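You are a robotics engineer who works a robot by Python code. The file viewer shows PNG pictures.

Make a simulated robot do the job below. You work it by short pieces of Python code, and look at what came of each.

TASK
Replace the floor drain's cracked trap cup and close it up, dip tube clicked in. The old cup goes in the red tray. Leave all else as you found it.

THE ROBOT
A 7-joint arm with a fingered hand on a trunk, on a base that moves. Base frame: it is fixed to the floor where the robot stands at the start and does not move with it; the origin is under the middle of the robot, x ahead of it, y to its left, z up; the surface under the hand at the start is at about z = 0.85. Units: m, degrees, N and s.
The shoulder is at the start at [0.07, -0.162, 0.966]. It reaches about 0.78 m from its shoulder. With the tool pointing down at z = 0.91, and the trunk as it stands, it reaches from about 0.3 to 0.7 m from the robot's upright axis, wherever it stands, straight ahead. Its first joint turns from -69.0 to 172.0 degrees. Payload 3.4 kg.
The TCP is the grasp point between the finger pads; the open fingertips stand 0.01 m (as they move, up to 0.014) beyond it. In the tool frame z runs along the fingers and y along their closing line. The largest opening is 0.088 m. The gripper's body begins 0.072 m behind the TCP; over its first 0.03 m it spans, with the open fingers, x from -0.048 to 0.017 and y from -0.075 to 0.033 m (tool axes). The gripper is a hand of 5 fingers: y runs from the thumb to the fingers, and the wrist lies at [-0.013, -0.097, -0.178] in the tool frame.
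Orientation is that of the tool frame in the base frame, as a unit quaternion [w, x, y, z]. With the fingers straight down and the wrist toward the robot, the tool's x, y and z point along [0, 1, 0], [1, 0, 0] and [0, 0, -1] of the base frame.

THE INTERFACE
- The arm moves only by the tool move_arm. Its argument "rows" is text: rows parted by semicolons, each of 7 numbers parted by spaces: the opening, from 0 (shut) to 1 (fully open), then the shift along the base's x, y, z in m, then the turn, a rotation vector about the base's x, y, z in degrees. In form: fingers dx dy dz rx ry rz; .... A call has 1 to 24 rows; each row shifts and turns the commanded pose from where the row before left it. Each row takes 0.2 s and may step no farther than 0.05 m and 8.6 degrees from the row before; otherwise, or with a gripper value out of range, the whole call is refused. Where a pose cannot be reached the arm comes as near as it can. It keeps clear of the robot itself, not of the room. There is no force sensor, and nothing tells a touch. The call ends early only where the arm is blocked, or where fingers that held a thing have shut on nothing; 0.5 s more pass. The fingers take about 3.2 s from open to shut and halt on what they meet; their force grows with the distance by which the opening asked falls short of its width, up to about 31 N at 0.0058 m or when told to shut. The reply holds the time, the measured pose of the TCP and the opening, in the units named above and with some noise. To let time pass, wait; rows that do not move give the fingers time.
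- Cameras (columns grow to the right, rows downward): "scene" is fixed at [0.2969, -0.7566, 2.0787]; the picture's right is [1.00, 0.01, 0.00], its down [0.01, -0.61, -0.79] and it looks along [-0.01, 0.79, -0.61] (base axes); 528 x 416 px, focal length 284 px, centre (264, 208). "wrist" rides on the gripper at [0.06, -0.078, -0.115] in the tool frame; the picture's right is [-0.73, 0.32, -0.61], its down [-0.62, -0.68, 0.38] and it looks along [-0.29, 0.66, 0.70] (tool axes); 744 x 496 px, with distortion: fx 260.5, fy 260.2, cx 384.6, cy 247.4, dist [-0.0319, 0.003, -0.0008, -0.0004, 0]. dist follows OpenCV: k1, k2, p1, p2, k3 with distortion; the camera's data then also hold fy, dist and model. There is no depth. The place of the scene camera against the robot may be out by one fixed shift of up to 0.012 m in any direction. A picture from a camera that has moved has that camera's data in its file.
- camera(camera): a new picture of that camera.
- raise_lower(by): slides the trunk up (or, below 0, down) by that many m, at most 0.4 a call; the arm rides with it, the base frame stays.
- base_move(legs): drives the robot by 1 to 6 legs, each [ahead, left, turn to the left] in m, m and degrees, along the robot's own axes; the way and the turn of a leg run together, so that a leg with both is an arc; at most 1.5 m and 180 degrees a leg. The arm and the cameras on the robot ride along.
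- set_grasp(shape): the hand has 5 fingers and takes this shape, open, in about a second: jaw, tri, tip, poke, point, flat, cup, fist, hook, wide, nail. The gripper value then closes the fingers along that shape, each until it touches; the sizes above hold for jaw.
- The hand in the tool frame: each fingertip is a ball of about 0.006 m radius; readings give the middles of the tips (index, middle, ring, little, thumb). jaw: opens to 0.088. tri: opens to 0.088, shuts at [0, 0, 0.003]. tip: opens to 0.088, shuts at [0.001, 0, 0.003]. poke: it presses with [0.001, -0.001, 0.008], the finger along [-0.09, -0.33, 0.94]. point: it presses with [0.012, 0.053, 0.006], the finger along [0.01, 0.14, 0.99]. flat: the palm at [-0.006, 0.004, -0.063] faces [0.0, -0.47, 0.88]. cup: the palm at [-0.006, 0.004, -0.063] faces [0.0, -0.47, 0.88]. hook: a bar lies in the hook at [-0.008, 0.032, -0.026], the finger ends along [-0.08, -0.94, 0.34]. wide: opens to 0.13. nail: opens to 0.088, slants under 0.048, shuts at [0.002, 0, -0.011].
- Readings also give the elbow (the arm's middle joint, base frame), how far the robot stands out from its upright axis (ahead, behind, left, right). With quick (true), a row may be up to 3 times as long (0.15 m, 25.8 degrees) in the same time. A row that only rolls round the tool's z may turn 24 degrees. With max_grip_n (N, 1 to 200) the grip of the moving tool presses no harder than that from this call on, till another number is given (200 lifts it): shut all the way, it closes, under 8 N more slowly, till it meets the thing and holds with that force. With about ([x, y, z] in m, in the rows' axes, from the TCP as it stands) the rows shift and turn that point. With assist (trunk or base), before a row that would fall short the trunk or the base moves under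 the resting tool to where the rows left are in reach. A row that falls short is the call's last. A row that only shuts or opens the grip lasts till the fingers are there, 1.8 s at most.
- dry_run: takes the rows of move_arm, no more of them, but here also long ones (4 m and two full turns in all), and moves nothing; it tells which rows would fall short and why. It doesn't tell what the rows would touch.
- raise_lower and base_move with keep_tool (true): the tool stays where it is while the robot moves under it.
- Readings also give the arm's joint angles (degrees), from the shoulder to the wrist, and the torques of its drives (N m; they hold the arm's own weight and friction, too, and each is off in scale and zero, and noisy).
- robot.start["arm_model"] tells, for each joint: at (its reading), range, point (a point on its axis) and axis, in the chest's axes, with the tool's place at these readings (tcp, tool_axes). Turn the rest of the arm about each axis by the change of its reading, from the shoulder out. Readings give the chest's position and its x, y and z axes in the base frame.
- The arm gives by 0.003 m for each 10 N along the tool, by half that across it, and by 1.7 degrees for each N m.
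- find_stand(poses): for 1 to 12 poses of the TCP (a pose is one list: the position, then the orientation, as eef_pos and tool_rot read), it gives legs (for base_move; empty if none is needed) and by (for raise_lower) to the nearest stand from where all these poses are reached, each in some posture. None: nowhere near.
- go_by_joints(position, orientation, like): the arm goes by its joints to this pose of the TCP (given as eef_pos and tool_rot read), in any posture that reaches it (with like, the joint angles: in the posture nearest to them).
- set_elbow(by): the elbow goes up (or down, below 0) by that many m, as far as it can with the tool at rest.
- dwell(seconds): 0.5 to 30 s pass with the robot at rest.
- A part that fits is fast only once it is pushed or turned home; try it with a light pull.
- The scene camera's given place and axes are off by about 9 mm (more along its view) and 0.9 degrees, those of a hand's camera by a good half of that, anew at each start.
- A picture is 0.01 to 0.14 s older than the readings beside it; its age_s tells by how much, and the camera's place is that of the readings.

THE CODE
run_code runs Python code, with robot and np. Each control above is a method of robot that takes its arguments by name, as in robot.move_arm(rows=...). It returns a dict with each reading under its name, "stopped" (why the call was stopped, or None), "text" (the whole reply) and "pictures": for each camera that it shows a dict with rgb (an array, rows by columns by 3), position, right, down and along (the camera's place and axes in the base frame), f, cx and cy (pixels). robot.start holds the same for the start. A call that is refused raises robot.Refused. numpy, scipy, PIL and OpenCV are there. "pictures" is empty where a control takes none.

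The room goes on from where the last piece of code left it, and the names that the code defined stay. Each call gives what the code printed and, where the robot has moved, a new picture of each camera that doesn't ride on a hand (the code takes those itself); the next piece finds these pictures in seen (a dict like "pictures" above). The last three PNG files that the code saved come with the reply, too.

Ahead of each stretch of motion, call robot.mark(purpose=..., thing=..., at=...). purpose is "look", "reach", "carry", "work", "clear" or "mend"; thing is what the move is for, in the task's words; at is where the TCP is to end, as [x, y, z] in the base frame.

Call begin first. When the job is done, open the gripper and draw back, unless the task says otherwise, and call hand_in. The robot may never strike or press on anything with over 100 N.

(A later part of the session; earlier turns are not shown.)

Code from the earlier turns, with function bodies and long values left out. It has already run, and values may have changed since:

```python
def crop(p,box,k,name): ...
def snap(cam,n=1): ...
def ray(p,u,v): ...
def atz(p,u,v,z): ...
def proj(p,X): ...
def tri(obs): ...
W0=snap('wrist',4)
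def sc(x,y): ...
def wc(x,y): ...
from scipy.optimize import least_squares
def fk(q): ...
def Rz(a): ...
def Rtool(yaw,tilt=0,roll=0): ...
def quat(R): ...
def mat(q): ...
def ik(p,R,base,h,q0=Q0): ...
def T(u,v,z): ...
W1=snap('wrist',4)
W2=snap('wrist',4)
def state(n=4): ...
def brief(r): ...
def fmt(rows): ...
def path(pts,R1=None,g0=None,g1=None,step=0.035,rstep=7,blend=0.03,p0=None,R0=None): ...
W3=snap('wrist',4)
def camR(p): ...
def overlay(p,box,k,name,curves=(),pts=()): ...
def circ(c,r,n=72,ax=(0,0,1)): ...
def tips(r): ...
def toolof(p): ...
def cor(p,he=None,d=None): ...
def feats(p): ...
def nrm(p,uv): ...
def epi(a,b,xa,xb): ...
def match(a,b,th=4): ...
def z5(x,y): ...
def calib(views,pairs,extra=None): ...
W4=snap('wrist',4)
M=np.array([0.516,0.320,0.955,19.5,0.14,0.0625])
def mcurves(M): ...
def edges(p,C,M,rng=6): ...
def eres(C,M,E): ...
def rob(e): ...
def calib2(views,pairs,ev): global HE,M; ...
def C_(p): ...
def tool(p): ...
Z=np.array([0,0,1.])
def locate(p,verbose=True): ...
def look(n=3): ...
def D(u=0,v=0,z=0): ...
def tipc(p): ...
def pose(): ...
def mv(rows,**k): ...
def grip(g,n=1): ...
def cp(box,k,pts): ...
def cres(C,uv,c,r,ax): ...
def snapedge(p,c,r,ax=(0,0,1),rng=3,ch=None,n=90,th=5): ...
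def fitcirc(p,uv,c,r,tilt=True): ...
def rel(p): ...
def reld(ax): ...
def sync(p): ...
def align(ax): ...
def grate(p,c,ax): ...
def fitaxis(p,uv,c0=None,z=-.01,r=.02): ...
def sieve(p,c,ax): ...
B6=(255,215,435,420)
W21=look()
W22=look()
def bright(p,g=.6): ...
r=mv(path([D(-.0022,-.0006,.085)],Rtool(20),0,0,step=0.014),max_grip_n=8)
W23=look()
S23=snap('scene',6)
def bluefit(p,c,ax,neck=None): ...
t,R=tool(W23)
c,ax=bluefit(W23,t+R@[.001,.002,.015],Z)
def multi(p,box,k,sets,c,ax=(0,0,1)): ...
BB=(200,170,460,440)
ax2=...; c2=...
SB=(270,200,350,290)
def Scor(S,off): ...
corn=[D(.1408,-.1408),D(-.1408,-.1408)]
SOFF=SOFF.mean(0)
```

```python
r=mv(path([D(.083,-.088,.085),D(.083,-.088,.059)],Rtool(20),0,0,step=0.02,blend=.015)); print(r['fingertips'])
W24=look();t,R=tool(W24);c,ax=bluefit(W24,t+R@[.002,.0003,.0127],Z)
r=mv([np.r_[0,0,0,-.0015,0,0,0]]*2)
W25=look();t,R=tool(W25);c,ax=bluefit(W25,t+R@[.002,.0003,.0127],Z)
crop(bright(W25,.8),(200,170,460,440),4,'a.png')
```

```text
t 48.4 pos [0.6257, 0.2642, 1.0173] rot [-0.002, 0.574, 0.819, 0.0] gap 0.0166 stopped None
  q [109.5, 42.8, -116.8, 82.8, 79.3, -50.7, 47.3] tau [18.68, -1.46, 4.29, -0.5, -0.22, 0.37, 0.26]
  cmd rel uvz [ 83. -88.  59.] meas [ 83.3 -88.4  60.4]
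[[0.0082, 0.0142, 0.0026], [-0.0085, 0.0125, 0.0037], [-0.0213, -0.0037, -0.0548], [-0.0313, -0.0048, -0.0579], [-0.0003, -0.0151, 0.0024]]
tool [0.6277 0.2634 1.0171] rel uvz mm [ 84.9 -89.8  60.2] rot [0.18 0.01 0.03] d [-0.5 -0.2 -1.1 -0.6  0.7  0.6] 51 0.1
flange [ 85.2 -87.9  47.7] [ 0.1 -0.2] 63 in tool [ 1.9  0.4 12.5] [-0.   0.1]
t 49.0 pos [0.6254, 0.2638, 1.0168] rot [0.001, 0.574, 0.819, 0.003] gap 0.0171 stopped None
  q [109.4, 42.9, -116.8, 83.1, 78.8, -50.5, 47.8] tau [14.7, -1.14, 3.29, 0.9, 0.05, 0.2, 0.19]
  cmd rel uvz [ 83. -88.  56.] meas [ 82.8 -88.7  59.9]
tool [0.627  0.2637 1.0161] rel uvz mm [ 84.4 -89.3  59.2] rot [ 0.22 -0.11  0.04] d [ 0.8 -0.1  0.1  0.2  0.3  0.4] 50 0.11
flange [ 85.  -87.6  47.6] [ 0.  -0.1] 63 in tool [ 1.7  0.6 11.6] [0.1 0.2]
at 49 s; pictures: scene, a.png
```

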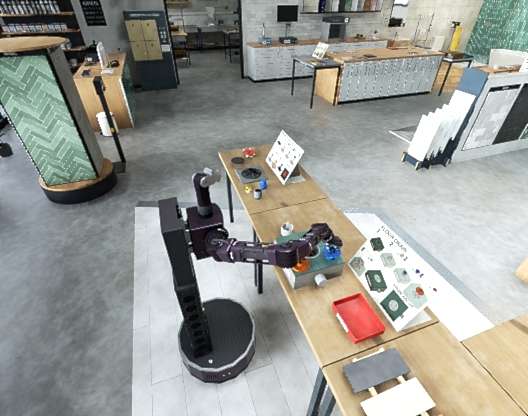

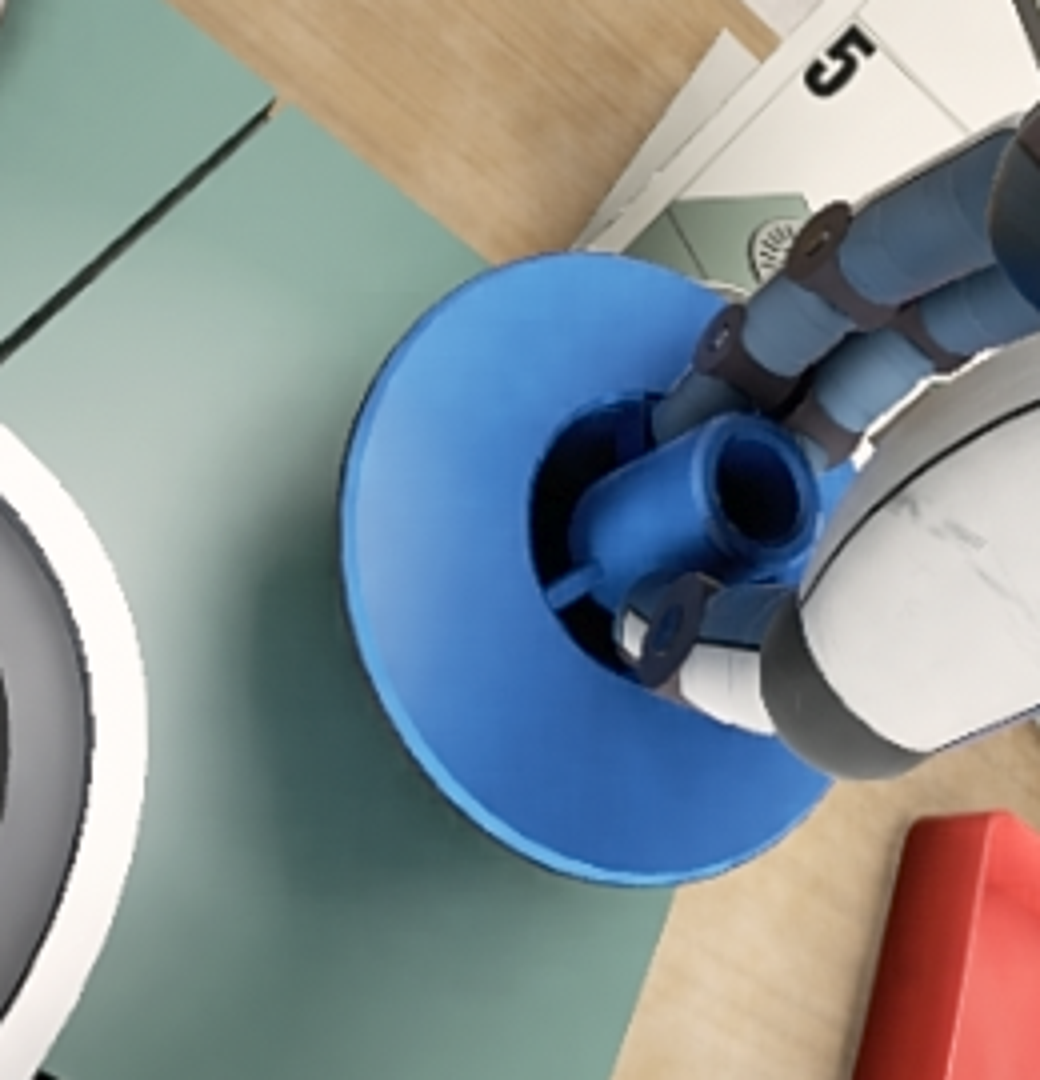

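```python
r=mv([np.r_[0,0,0,.003,0,0,0]]+grip(0.42))
W26=look();BC,BA=bluefit(W26,c,Z)
robot.mark(purpose="reach",thing="old cup",at=list(D(-.003,0,-.02)))
r=mv(path([D(.083,-.088,.108),D(-.003,0,.095),D(-.003,0,.02)],Rtool(20),0.42,0.36,step=0.028,blend=.02))
W27=look()
crop(bright(W26,.8),(200,170,460,440),4,'a.png');crop(bright(W27,.7),B6,6,'b.png')
```

```text
t 50.7 pos [0.6253, 0.2641, 1.0168] rot [-0.001, 0.573, 0.819, 0.001] gap 0.0358 stopped None
  q [109.4, 42.8, -116.7, 83.0, 79.0, -50.7, 47.6] tau [17.57, -1.49, 4.0, -0.75, -0.13, 0.24, 0.1]
  cmd rel uvz [ 83. -88.  59.] meas [ 82.9 -88.4  59.9]
tool [0.6269 0.2641 1.0161] rel uvz mm [ 84.3 -88.9  59.1] rot [0.13 0.05 0.02] d [0.3 1.3 0.1 0.4 0.1 0.5] 49 0.11
flange [ 88.1 -87.9  47.6] [ 0.1 -0. ] 63 in tool [ 1.   3.8 11.6] [0.1 0.1]
t 53.4 pos [0.5148, 0.3155, 0.9788] rot [-0.001, 0.573, 0.819, 0.001] gap 0.0322 stopped None
  q [109.6, 41.4, -119.4, 110.1, 59.5, -58.5, 81.4] tau [16.11, 0.26, 4.09, 0.13, -0.31, 0.19, 0.17]
  cmd rel uvz [-3. -0. 20.] meas [-3.4 -2.3 21.9]
tool [0.5152 0.3167 0.9761] rel uvz mm [-2.6 -1.3 19.2] rot [ 0.2  -0.01 -0.  ] d [-0.8  0.4 -1.8 -0.3  0.5 -1.1] 67 0.1
at 53 s; pictures: scene, a.png, b.png
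```

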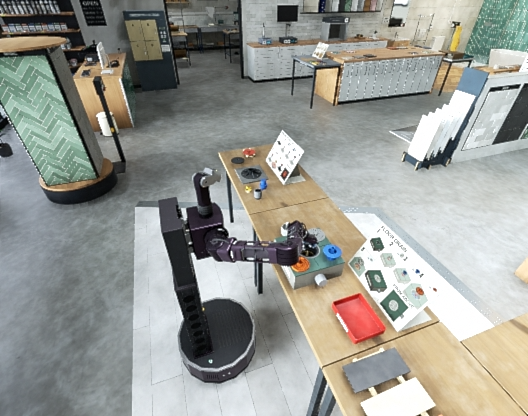

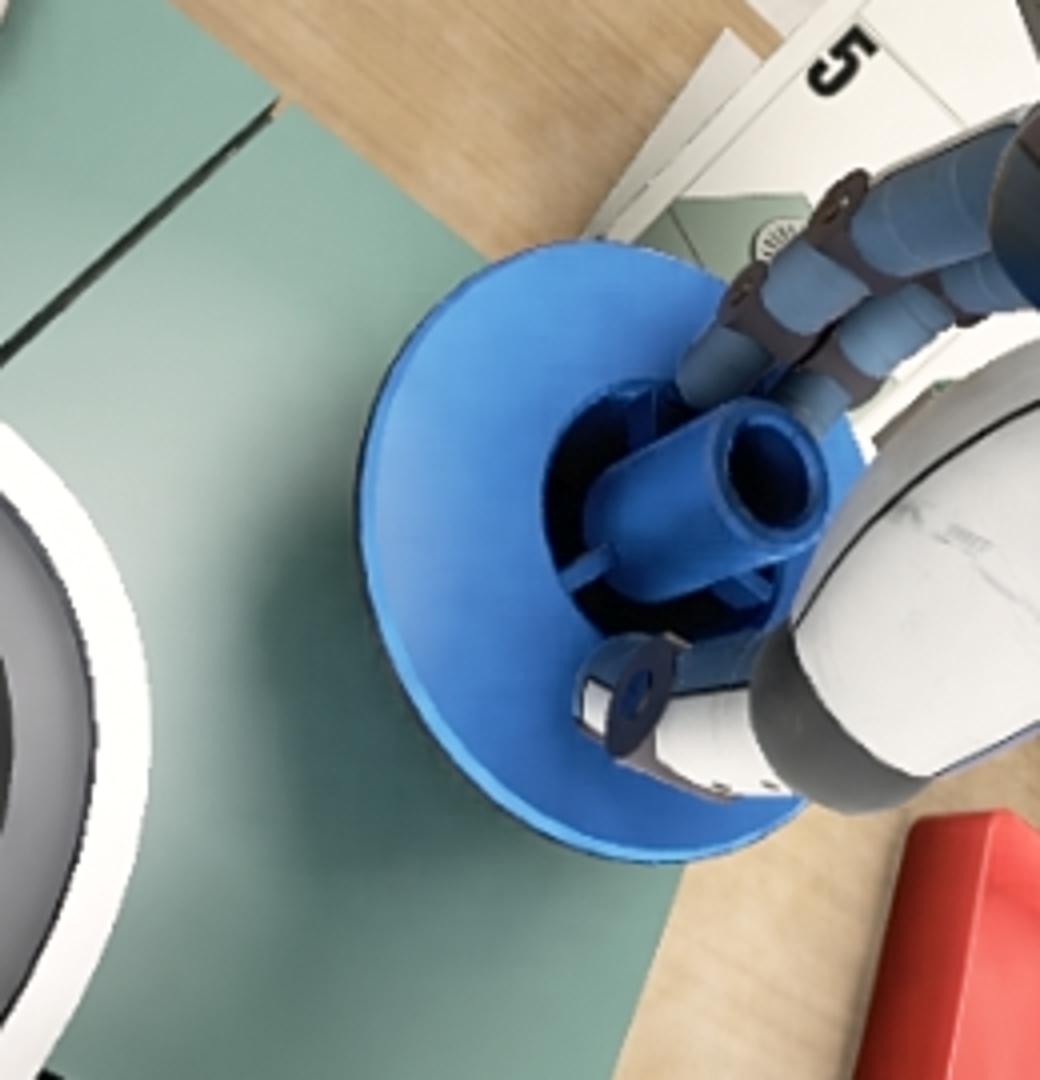

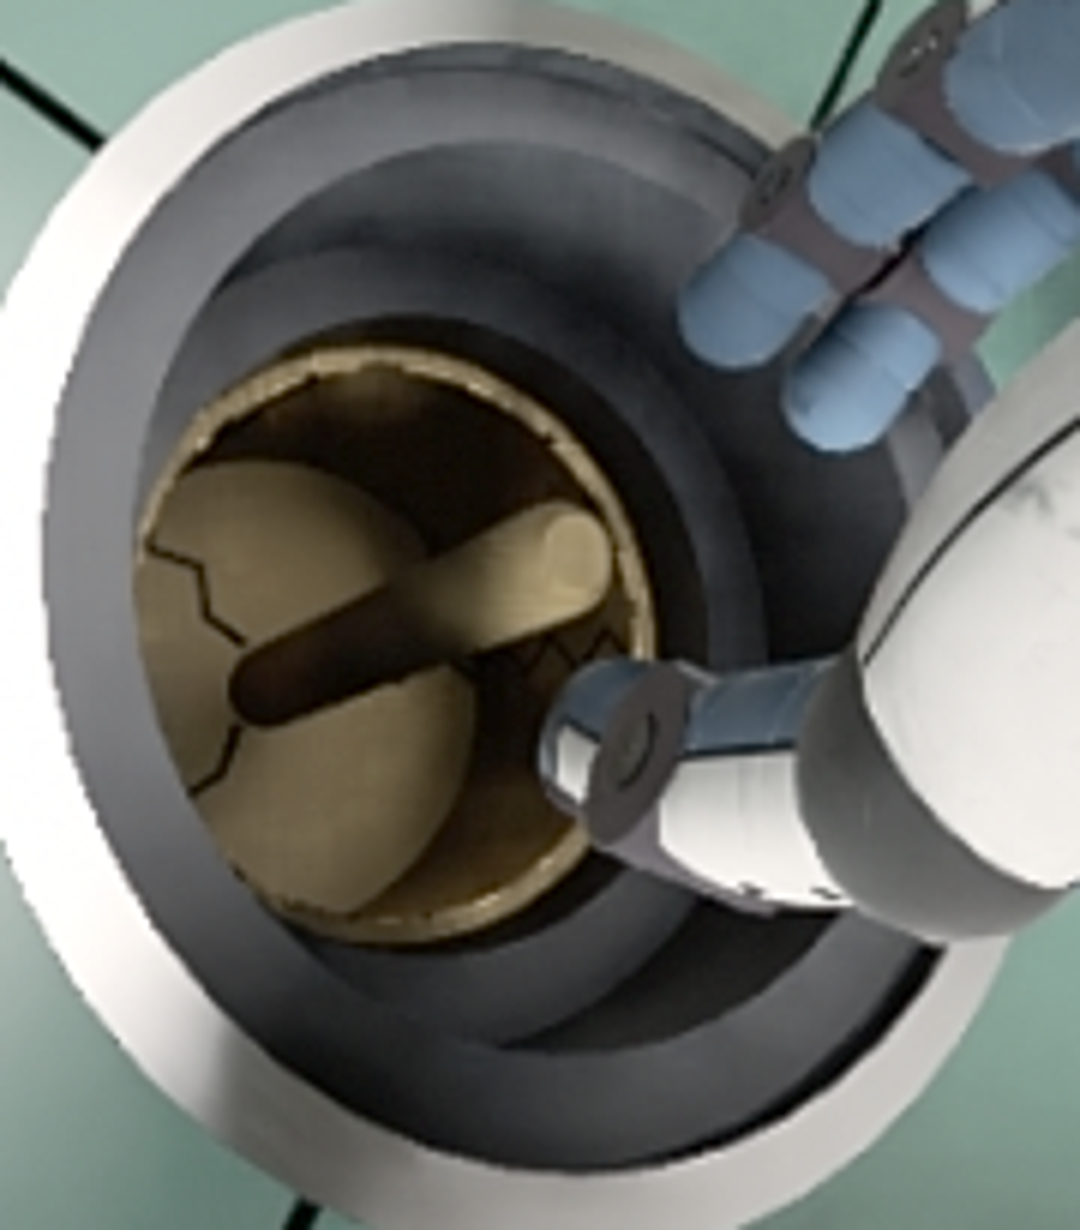

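```python
for nm,pts in [('post top',[(545,548),(572,513),(603,550),(578,592)]),
 ('post base',[(228,690),(240,660),(245,718),(270,727)]),
 ('cup rim outer',[(145,510),(200,415),(280,360),(370,344),(470,365),(560,425),(630,530),(657,640),(585,840),(500,920),(400,943),(310,932)]),
 ('cup floor',[(185,470),(260,460),(350,490),(425,555),(475,700),(450,800),(400,875),(350,908)]),
 ('lower bore',[(260,355),(400,313),(540,350),(650,460),(708,620),(620,860),(520,935),(400,955)]),
 ('ledge outer',[(225,290),(400,245),(600,310),(720,460),(768,640),(700,900),(600,1000),(510,1043)])]:
    print(nm,end=' ');z,rr=fitaxis(W27,cp(B6,6,pts))
TR=[]
for a,b,c_ in [((522,268),(459,427),(848,779)),((778,408),(660,503),(957,848)),((418,481),(381,597),(806,953))]:
    X,e=tri([(C_(W0),*wc(*a)),(C_(W1),*wc(*b)),(C_(W2),*wc(*c_))]);print(rel(X),e);TR.append(X)
print(rel(tri([(C_(W0),*wc(768,596)),(C_(W1),*wc(631,655))])[0]))
print('table',tri([(C_(W0),*wc(770,384)),(C_(W1),*wc(667,475)),(C_(W2),*wc(948,804))]),tri([(C_(W0),*wc(758,922)),(C_(W1),*wc(615,877))]))
r=mv(path([D(-.003,.0004,-.022)],Rtool(20),0.34,0.3,step=0.012))
W28=look()
t,R=tool(W28)
print('post in tool',(R.T@(D(z=-.01)-t)*1000).round(1))
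overlay(bright(C_(W28)),(290,200,440,380),6,'a.png',tipc(W28)+[circ(D(z=-.009),0.005)])
```

```text
post top z,r [-9.6  4. ] res [-0.1  0.8 -0.5 -0.2]
post base z,r [134.   95.4] res [0. 0. 0. 0.]
cup rim outer z,r [-48.8  36.4] res [-0.5  0.9  1.4  1.   0.5  0.1 -0.4 -0.1 -1.6 -0.4 -0.6 -0.3]
cup floor z,r [134.   95.4] res [0. 0. 0. 0. 0. 0. 0. 0.]
lower bore z,r [-38.9  37.6] res [ 0.7  0.6  0.4 -0.3  0.3 -1.2 -0.5  0. ]
ledge outer z,r [-37.6  47.2] res [-0.3 -0.1  0.7 -0.2 -0.3  0.   0.1  0.2]
[ 146.5 -287.8  -67.9] [array([0.2, 0.5]), array([-0.1, -0.4]), array([-0. ,  0.1])]
[ 152.4 -485.1  -72.5] [array([-0.7,  0.2]), array([ 0.5, -0.5]), array([0. , 0.4])]
[  -6.9 -287.8  -70. ] [array([-0.4,  1.6]), array([ 0.1, -1.2]), array([0.1, 0.3])]
[ -11. -478.  -59.]
table (array([ 0.8838, -0.078 ,  0.8541]), [array([0.1, 0.2]), array([-0. , -0.2]), array([-0.1,  0.1])]) (array([ 0.5284, -0.231 ,  0.8475]), [array([-0.1,  0.3]), array([ 0.1, -0.2])])
t 54.8 pos [0.514, 0.3177, 0.936] rot [-0.001, 0.573, 0.819, 0.001] gap 0.0259 stopped None
  q [104.6, 40.2, -121.4, 109.1, 52.8, -56.2, 86.0] tau [16.38, 0.78, 4.8, 0.43, -0.37, 0.07, 0.15]
  cmd rel uvz [ -3.    0.4 -22. ] meas [ -3.4   0.  -20.9]
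tool [0.5143 0.3181 0.934 ] rel uvz mm [ -2.9   0.4 -22.9] rot [ 0.16 -0.   -0.07] d [-0.3  0.5 -1.3 -0.4  0.2 -1.3] 62 0.1
post in tool [ -0.3   2.9 -12.9]
at 55 s; pictures: scene, a.png
```

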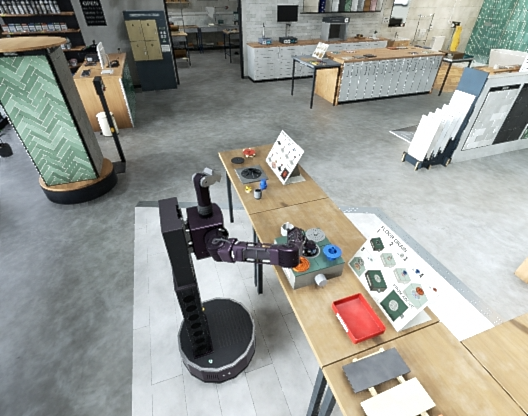

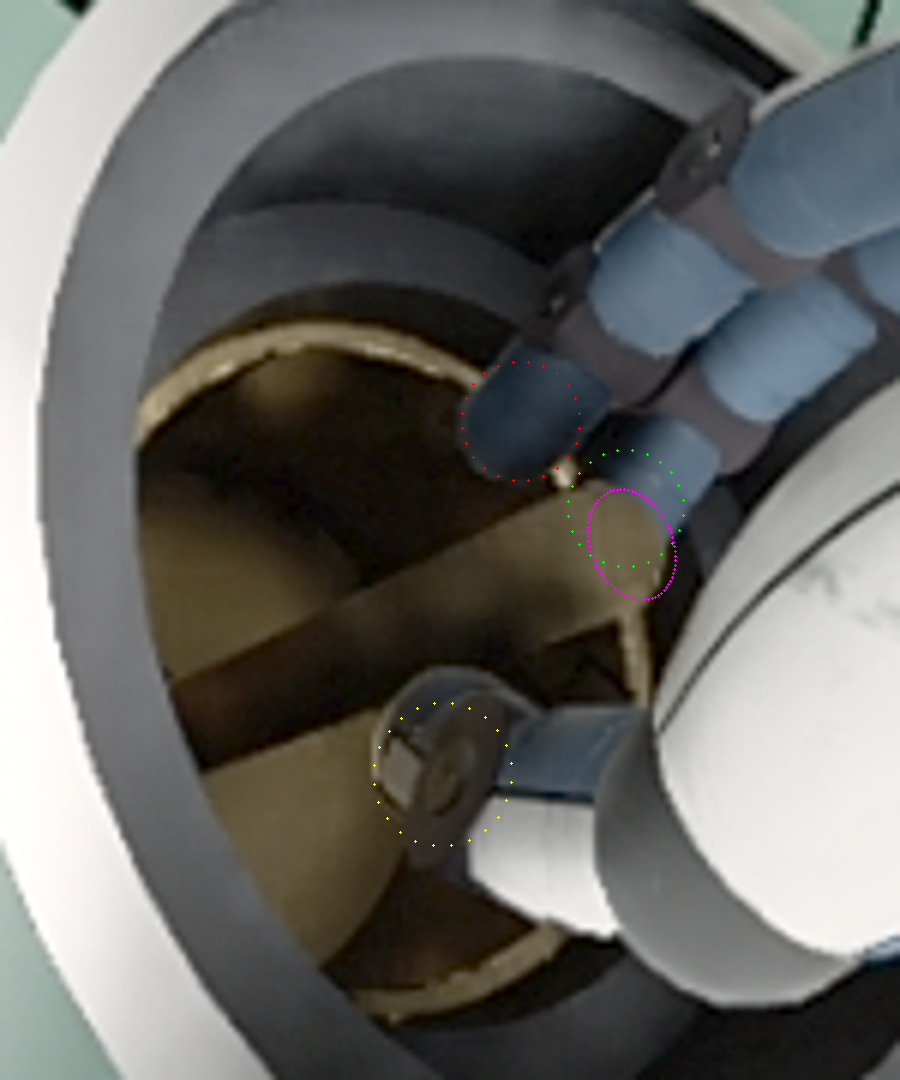

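```python
print(fitaxis(W27,cp(B6,6,[(185,470),(260,460),(350,490),(425,555),(475,700),(450,800),(400,875),(350,908)]),z=-.095,r=.033))
print(fitaxis(W27,cp(B6,6,[(228,690),(240,660),(245,718),(270,727)]),z=-.095,r=.006))
r=mv(grip(0,2),max_grip_n=8); print(r['fingertips'])
W29=look()
overlay(bright(C_(W29)),(290,200,440,380),6,'a.png',tipc(W29)+[circ(D(z=-.0096),0.0045)])
robot.mark(purpose="carry",thing="old cup",at=list(D(.067,-.375,-.027)))
r=mv(path([D(-.003,.0004,.1)],Rtool(20),0,0,step=0.014)); print(r['fingertips'])
W30=look(); S30=snap('scene',4)
crop(bright(W30,.8),(200,170,460,440),4,'b.png');crop(S30,(270,200,350,290),10,'c.png')
```

```text
z,r [-98.7  34.3] res [ 1.2  1.2  0.2 -0.2  0.1 -0.6 -0.6 -1.3]
[-0.0987  0.0343]
z,r [-96.1   5.8] res [ 0.6  0.8 -0.5 -0.8]
[-0.0961  0.0058]
t 56.7 pos [0.514, 0.3178, 0.9359] rot [-0.001, 0.573, 0.819, 0.001] gap 0.004 stopped None
  q [104.6, 40.2, -121.4, 109.1, 52.8, -56.2, 86.0] tau [16.6, 0.59, 4.12, 0.25, -0.22, -0.01, 0.13]
  cmd rel uvz [ -3.    0.4 -22. ] meas [ -3.4   0.1 -21. ]
[[0.0083, 0.0059, 0.004], [-0.0076, 0.0062, 0.0025], [-0.0206, -0.0058, -0.0511], [-0.03, -0.0076, -0.056], [0.0006, -0.0112, 0.0021]]
tool [0.5143 0.3183 0.9339] rel uvz mm [ -2.9   0.5 -23.1] rot [ 0.18 -0.01 -0.06] d [-0.3  0.5 -1.3 -0.4  0.2 -1.2] 62 0.11
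t 59.5 pos [0.5145, 0.3182, 1.0583] rot [-0.001, 0.573, 0.819, 0.001] gap 0.004 stopped None
  q [119.0, 41.5, -115.4, 108.4, 73.1, -63.3, 72.6] tau [17.29, -0.38, 4.42, -1.4, -0.26, 0.14, 0.12]
  cmd rel uvz [ -3.    0.4 100. ] meas [ -2.8   0.3 101.4]
[[0.0083, 0.0059, 0.004], [-0.0076, 0.0062, 0.0025], [-0.0208, -0.0053, -0.0539], [-0.0316, -0.0055, -0.0603], [0.0006, -0.0112, 0.0021]]
tool [0.5148 0.3187 1.0575] rel uvz mm [ -2.3   0.7 100.6] rot [ 0.16  0.02 -0.04] d [-0.8  1.1 -1.9  0.3  0.3 -0.3] 69 0.08
at 60 s; pictures: scene, a.png, b.png, c.png
```

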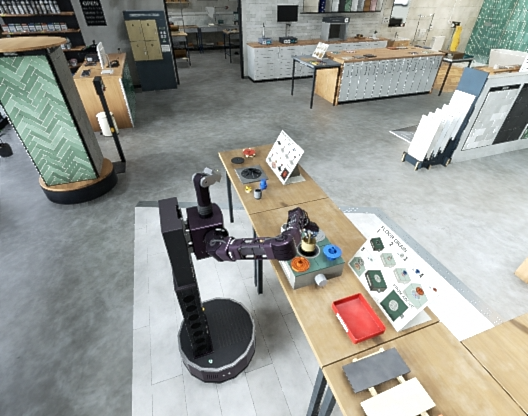

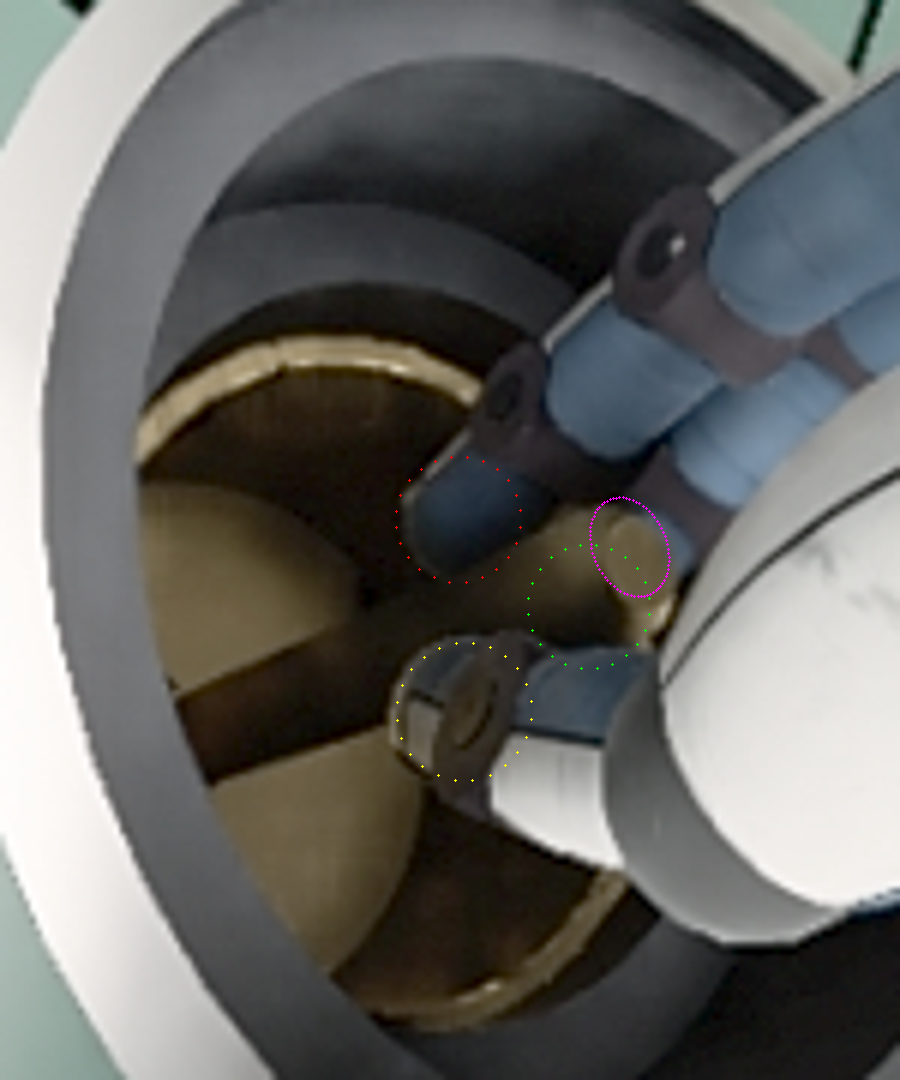

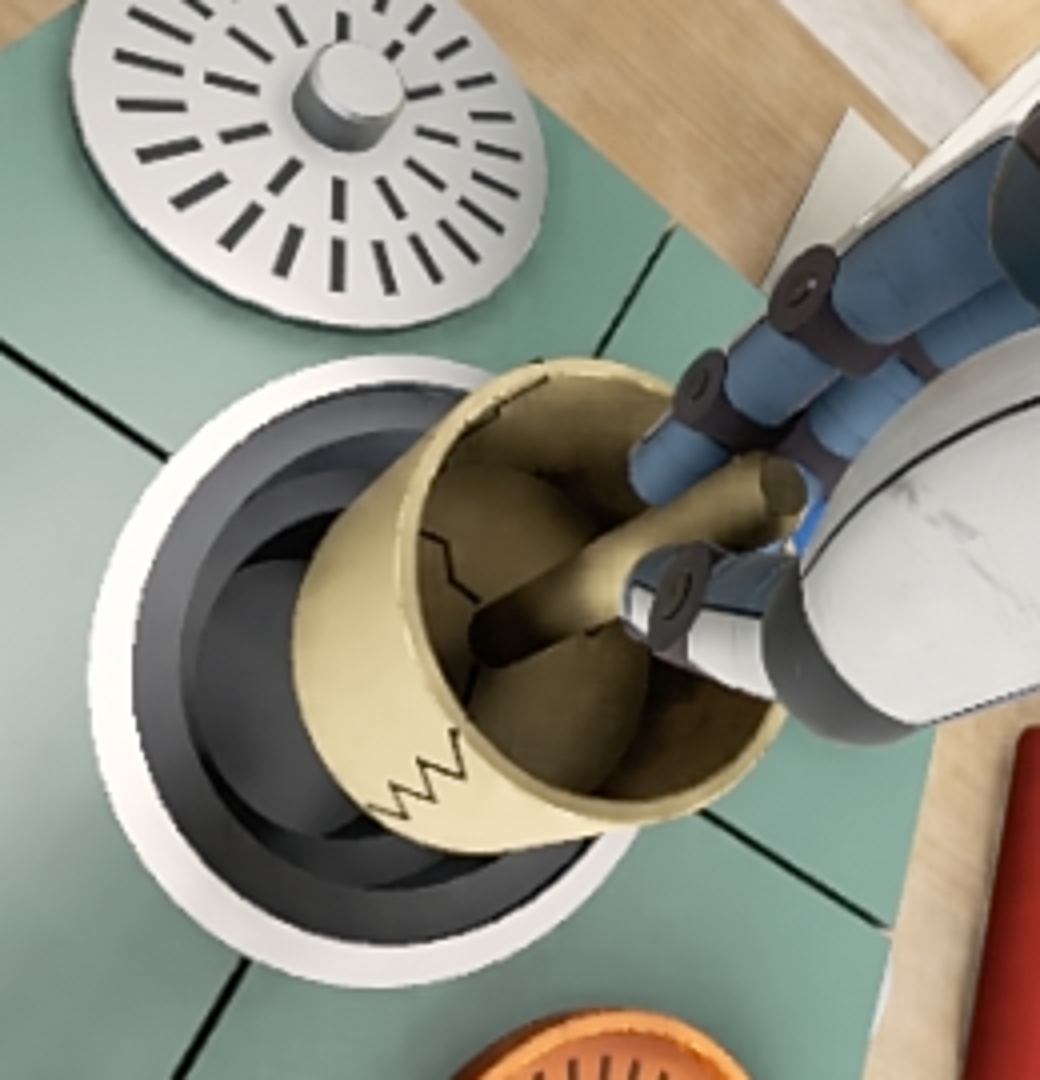

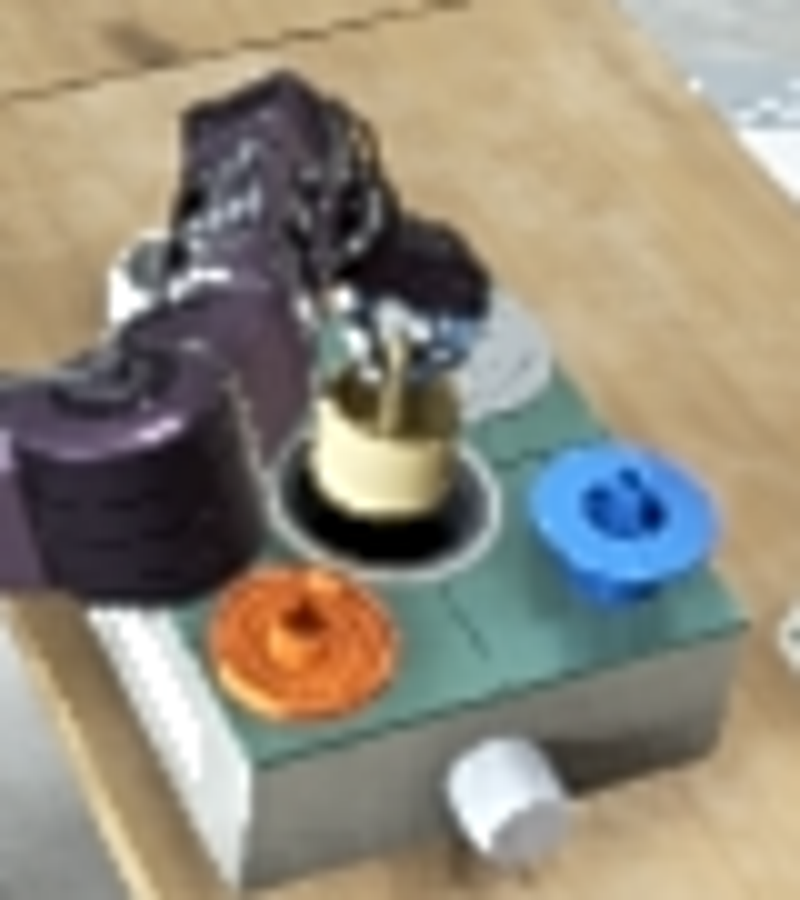

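```python
t,R=tool(W30)
oc,oa=multi(W30,BB,4,[(0,.0358,[(580,357),(500,378),(430,440),(398,530),(405,620),(450,715),(520,785),(620,822),(710,808),(780,735)]),
 (-.052,.0358,[(325,545),(295,620),(305,720),(360,805),(430,848),(490,853)]),(.0385,.0045,[(762,485),(780,457),(806,490),(788,518)])],t+R@[0,0,.025])
rows=path([D(-.012,-.01,.155),D(-.005,-.16,.155),D(.068,-.37,.12),D(.068,-.37,-.012)],Rtool(0),0,0,step=0.036,blend=.06)
print(len(rows),robot.dry_run(rows=fmt(rows))['text'])
```

```text
fit [-3.3 -0.2 79.2] [1.9 3. ] in tool [-1.  -1.  21.4] [3.1 2. ] rms 0.4
20 every row is in reach
fingertips at the last pose, as now bent (base frame): [[0.713, 0.002, 0.942], [0.713, -0.014, 0.943], [0.702, -0.027, 1.0], [0.702, -0.037, 1.005], [0.696, -0.006, 0.944]]
at 60 s; pictures: scene
```

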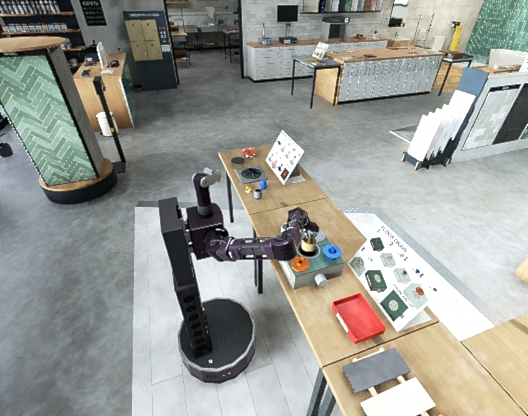

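```python
r=mv(rows); print(r['fingertips'])
W31=snap('wrist',3);W31['r']=r; S31=snap('scene',4)
crop(W31,(0,0,744,496),2,'a.png');crop(S31,(320,270,400,350),10,'b.png')
```

```text
t 64.1 pos [0.7082, -0.0046, 0.9443] rot [0.001, 0.706, 0.708, -0.001] gap 0.0021 stopped None
  q [95.4, 55.1, -115.5, 47.5, 97.3, -40.4, 15.0] tau [17.6, 0.34, 2.7, -0.56, -0.08, 0.49, 0.19]
  cmd rel uvz [  68. -370.  -12.] meas [  68.9 -369.2  -12.6]
[[0.0066, 0.0054, 0.004], [-0.0076, 0.0062, 0.0025], [-0.0213, -0.004, -0.0547], [-0.0316, -0.0055, -0.0603], [-0.0003, -0.0094, 0.0029]]
at 64 s; pictures: scene, a.png, b.png
```

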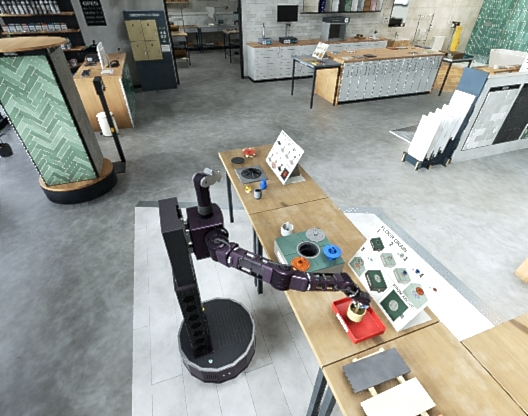

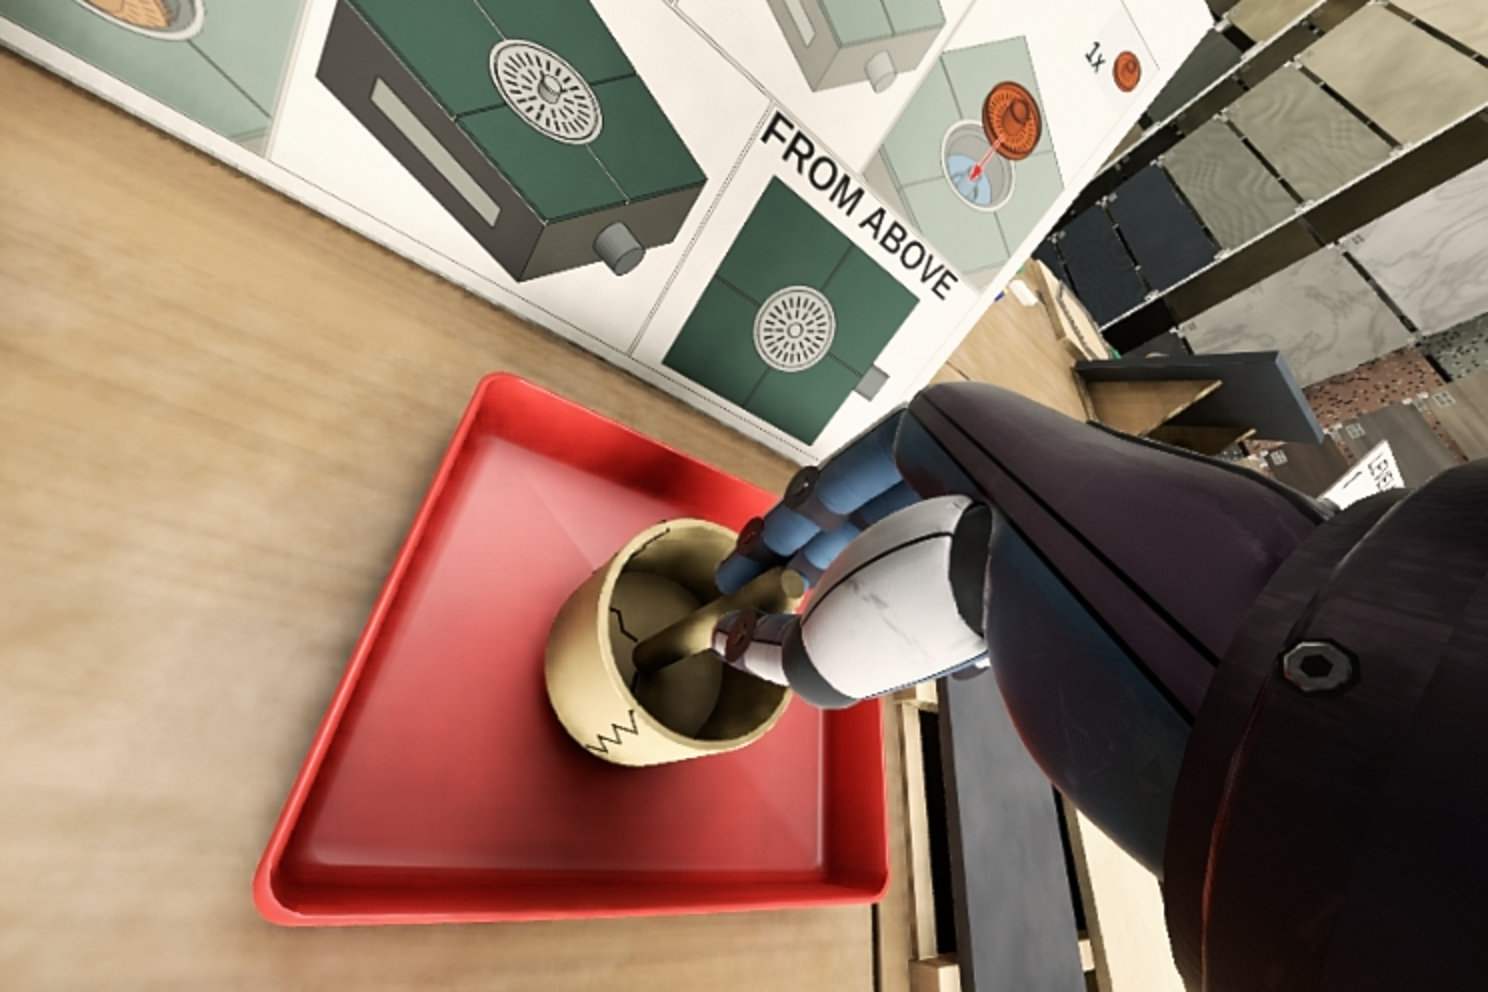

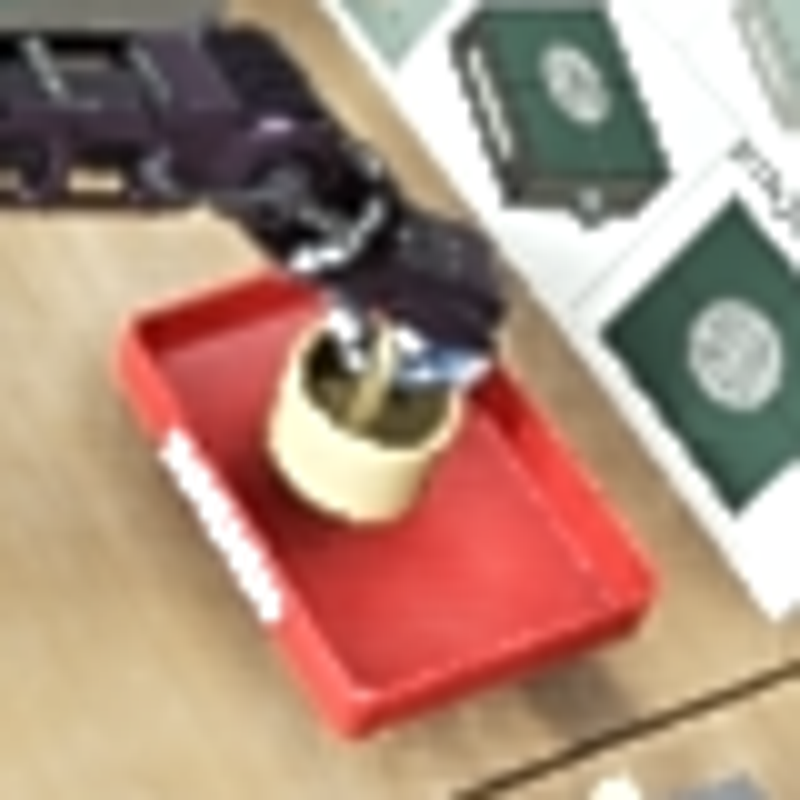

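```python
r=mv(path([D(.068,-.37,-.0275)],None,0,0,step=0.007)); print(r['fingertips'])
W32=snap('wrist',3);W32['r']=r
crop(W31,BB,4,'a.png');crop(W32,BB,4,'b.png')
# new cup from W2, W3, W4
BN=(15,255,135,345)
rim2=cp(BN,10,[(85,480),(130,340),(250,220),(420,135),(620,107),(800,135),(940,220),(1010,350),(975,500),(850,620),(680,695),(480,725),(250,690),(130,590)])
rim3=cp((0,0),2,[(2,273),(60,292),(105,325),(122,360),(100,398),(50,420),(5,427)])
bot3=cp((0,0),2,[(146,410),(130,450),(80,474),(20,484)])
bot2=cp(BN,10,[(1058,470),(1010,610),(880,715),(720,775),(560,795)])
bot4=cp((0,0),2,[(116,310),(95,345),(50,368),(5,377)])
def f(x): return 1000*np.r_[cres(C_(W2),rim2,x[:3],x[3],Z),cres(C_(W3),rim3,x[:3],x[3],Z),cres(C_(W3),bot3,x[:3]-Z*x[4],x[3],Z),cres(C_(W2),bot2,x[:3]-Z*x[4],x[3],Z),cres(C_(W4),bot4,x[:3]-Z*x[4],x[3],Z)]
s=least_squares(f,[.42,.57,.9,.036,.052],x_scale=1e-3);print(s.x,rel(s.x[:3]),s.fun.std());NC=s.x[:3]
print(rel(atz(C_(W2),*cp(BN,10,[(483,305)])[0],NC[2]+.0385)))
```

```text
t 65.9 pos [0.707, -0.0065, 0.9312] rot [0.002, 0.706, 0.708, 0.0] gap 0.0025 stopped None
  q [93.3, 54.9, -115.1, 47.3, 97.1, -38.7, 15.4] tau [17.3, 1.16, 2.6, -0.75, -0.08, 0.42, 0.2]
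  cmd rel uvz [  68.  -370.   -27.5] meas [  67.1 -370.6  -25.7]
[[0.0084, 0.0047, 0.0043], [-0.007, 0.0057, 0.0026], [-0.0213, -0.004, -0.0547], [-0.0316, -0.0055, -0.0603], [0.0001, -0.0111, 0.0021]]
[0.4211 0.5669 0.8962 0.0366 0.0481] [ -5.5 266.  -60.8] 0.5076551621040795
[ -5.2 267.4 -22.3]
at 66 s; pictures: scene, a.png, b.png
```

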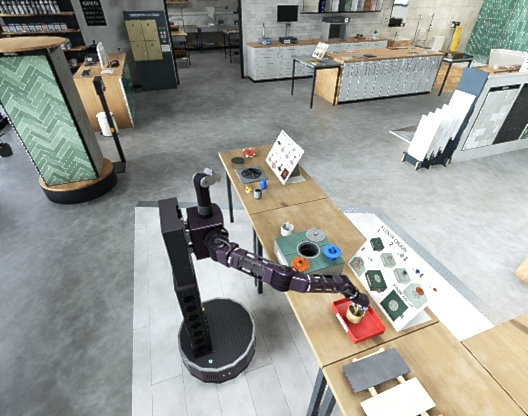

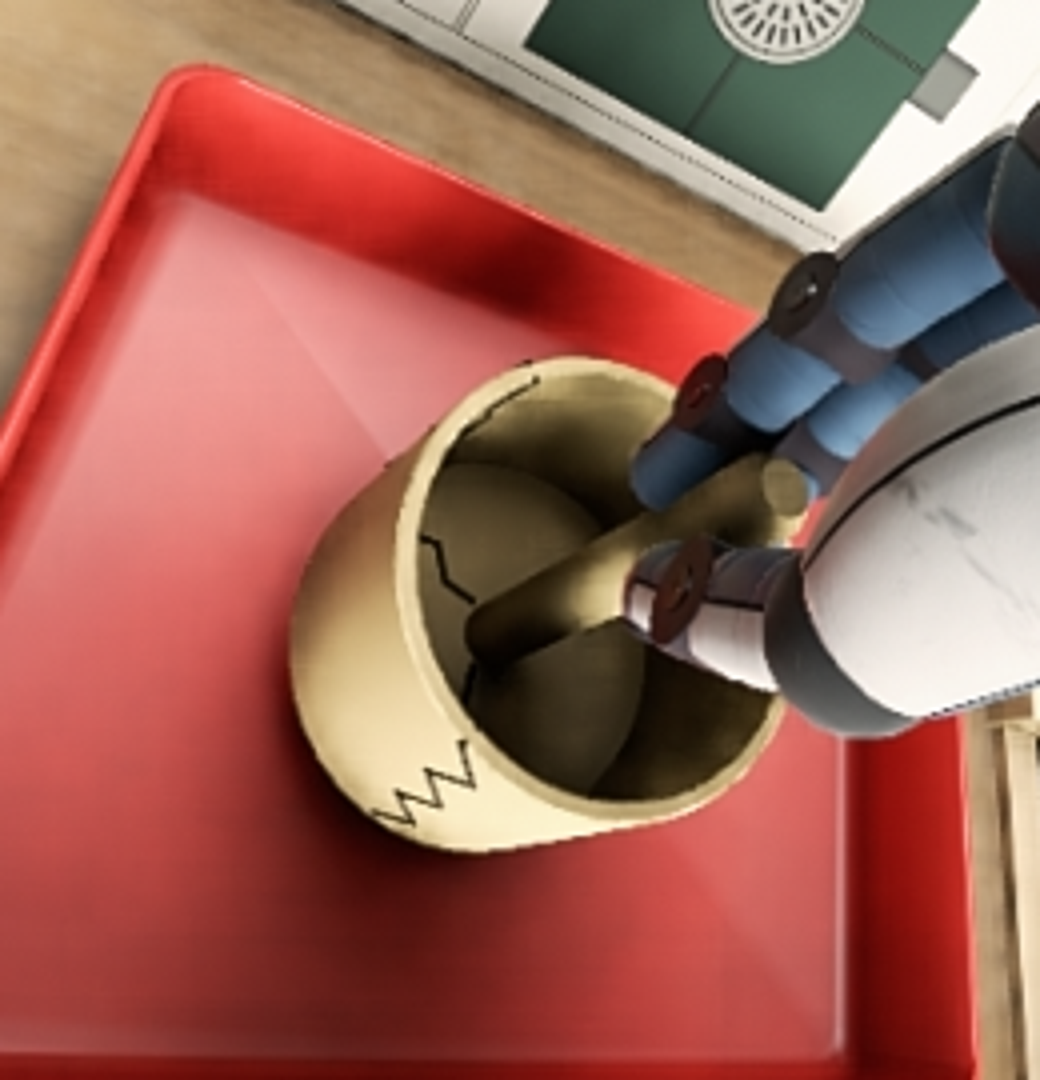

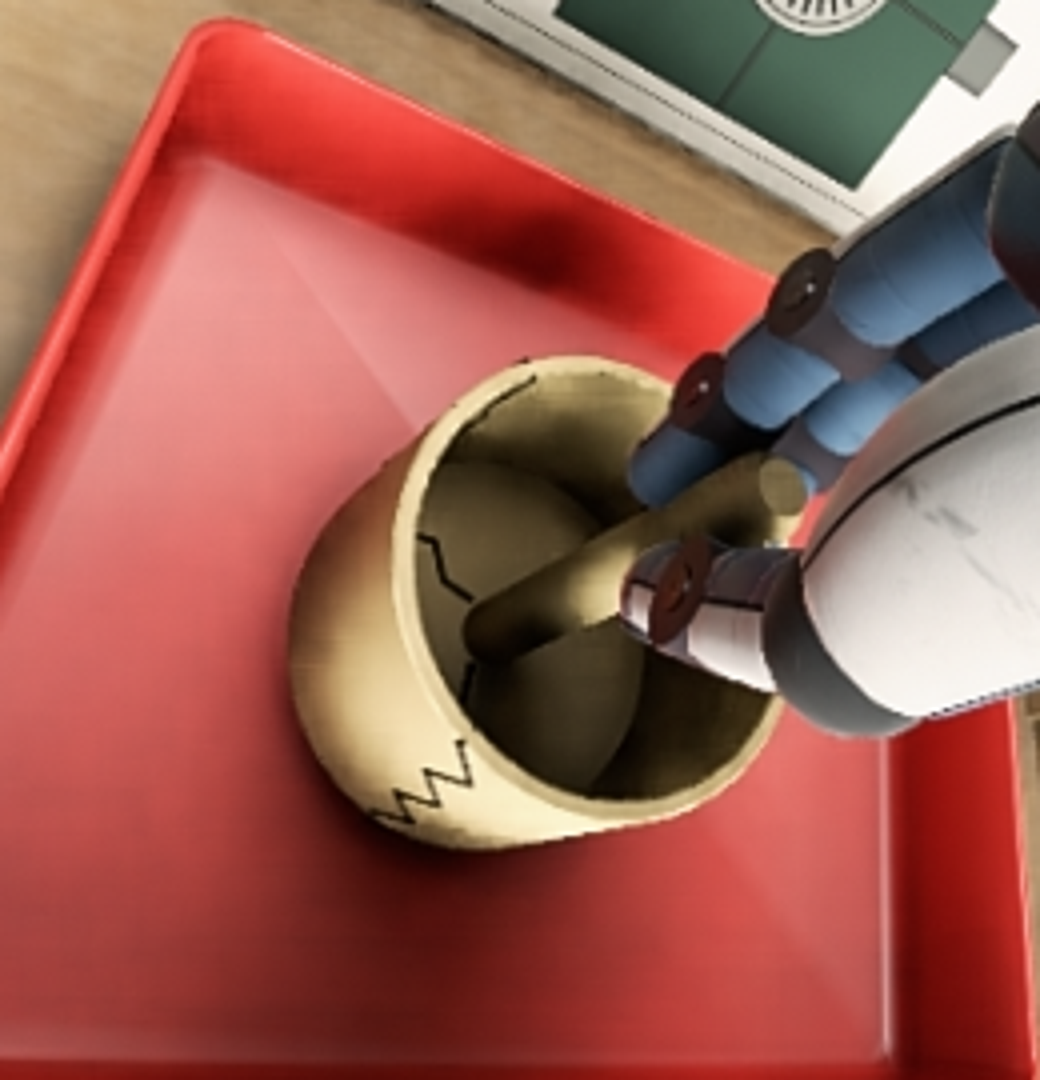

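```python
for i in range(3):
    r=mv([np.r_[0,0,0,-.0028,0,0,0]])
    if r['joint torques'][0]<16.2: break
robot.mark(purpose="clear",thing="old cup",at=list(D(.068,-.37,.03)))
r=mv(grip(0.36))
W33=snap('wrist',3);W33['r']=r
crop(W33,BB,4,'a.png')
Rn=Rtool(30)
pn=np.r_[NC[:2],M[2]-.032]
rows=path([D(.068,-.37,.13),D(0,-.1,.14),D(-.005,.266,.11),pn+Z*.05],Rn,0.36,0.36,step=0.046,blend=.09)
print(len(rows),max(np.linalg.norm(x[1:4]) for x in rows),robot.dry_run(rows=fmt(rows))['text'])
```

```text
t 66.5 pos [0.706, -0.0051, 0.9274] rot [0.001, 0.706, 0.708, -0.001] gap 0.003 stopped None
  q [93.0, 54.9, -115.0, 47.4, 97.0, -38.4, 15.6] tau [17.37, 0.9, 2.83, -0.7, -0.09, 0.55, 0.24]
  cmd rel uvz [  68.  -370.   -30.3] meas [  66.6 -369.   -29.5]
t 67.2 pos [0.7064, -0.005, 0.9254] rot [0.001, 0.706, 0.708, 0.0] gap 0.0032 stopped None
  q [92.5, 54.7, -114.7, 46.8, 97.4, -38.2, 15.1] tau [14.3, 0.62, 2.31, -0.95, -0.06, 0.19, 0.09]
  cmd rel uvz [  68.  -370.   -33.1] meas [  67.  -369.   -31.5]
t 68.7 pos [0.7069, -0.0042, 0.9251] rot [0.001, 0.706, 0.708, -0.001] gap 0.0325 stopped None
  q [92.3, 54.6, -114.7, 46.7, 97.3, -38.1, 15.2] tau [16.94, 1.0, 3.17, -0.91, -0.05, 0.49, 0.18]
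  cmd rel uvz [  68.  -370.   -33.1] meas [  67.8 -368.4  -31.8]
24 0.04620635519603602 every row is in reach
fingertips at the last pose, as now bent (base frame): [[0.436, 0.584, 0.973], [0.444, 0.571, 0.973], [0.427, 0.546, 1.023], [0.43, 0.537, 1.029], [0.401, 0.555, 0.973]]
at 69 s; pictures: scene, a.png
```

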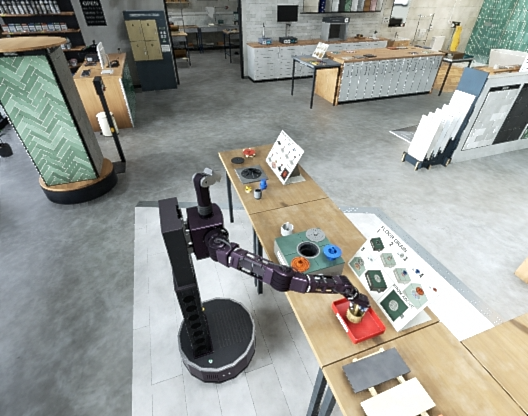

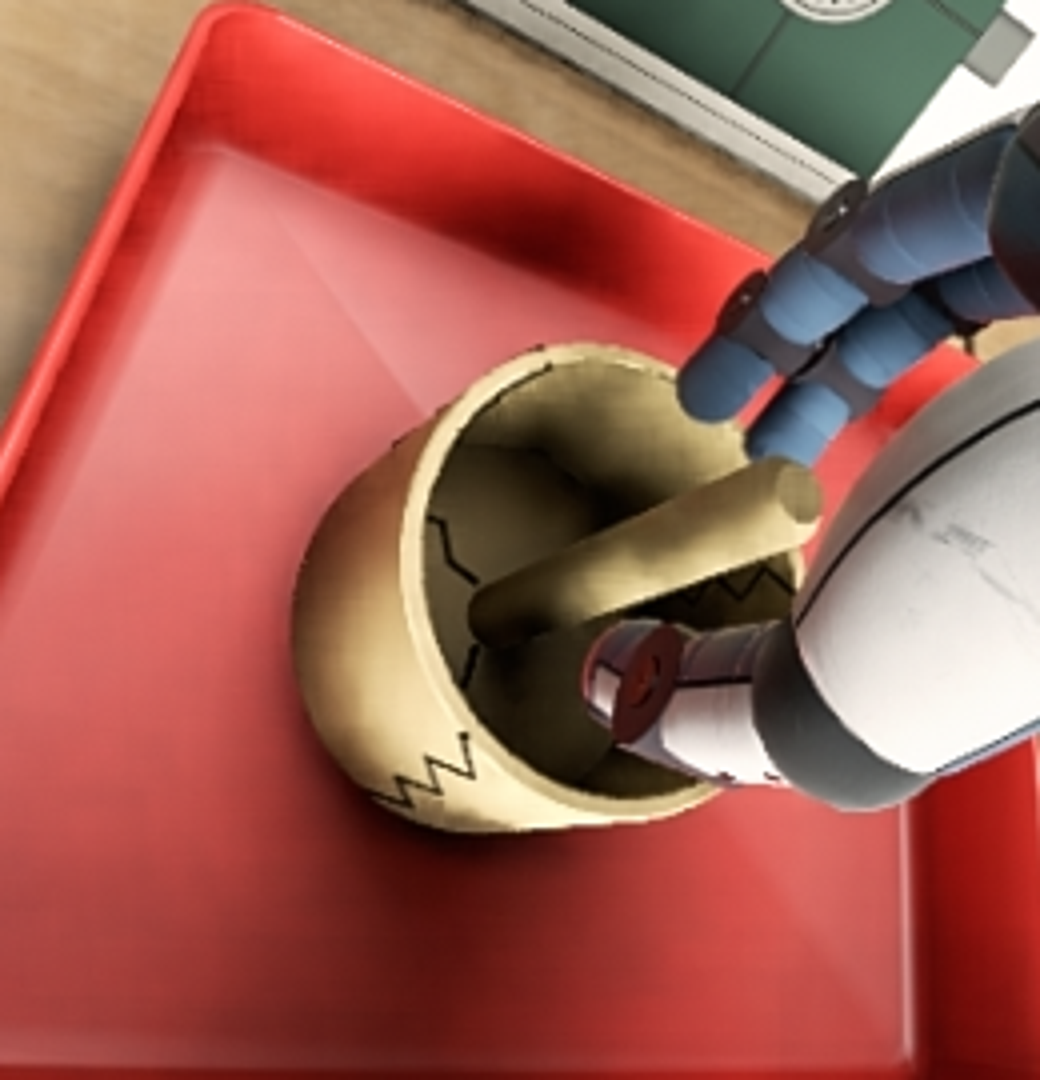

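```python
robot.mark(purpose="reach",thing="new trap cup",at=list(pn))
r=mv(rows)
W34=snap('wrist',3);W34['r']=r
print(rel(tool(W34)[0]))
overlay(C_(W34),BB,4,'a.png',[circ(NC,.036),circ(NC+Z*.0385,.0045,20),circ(NC-Z*.05,.036)])
```

```text
t 74.7 pos [0.4226, 0.5679, 0.9757] rot [-0.002, 0.5, 0.866, -0.002] gap 0.0323 stopped None
  q [103.8, -1.4, -111.7, 82.5, 68.2, -61.9, 85.0] tau [18.33, 3.24, 3.86, -1.33, -0.35, 0.15, 0.11]
  cmd rel uvz [ -5.5 266.   18. ] meas [ -3.7 266.4  18.8]
[ -2.5 266.2  18.4]
at 75 s; pictures: scene, a.png
```

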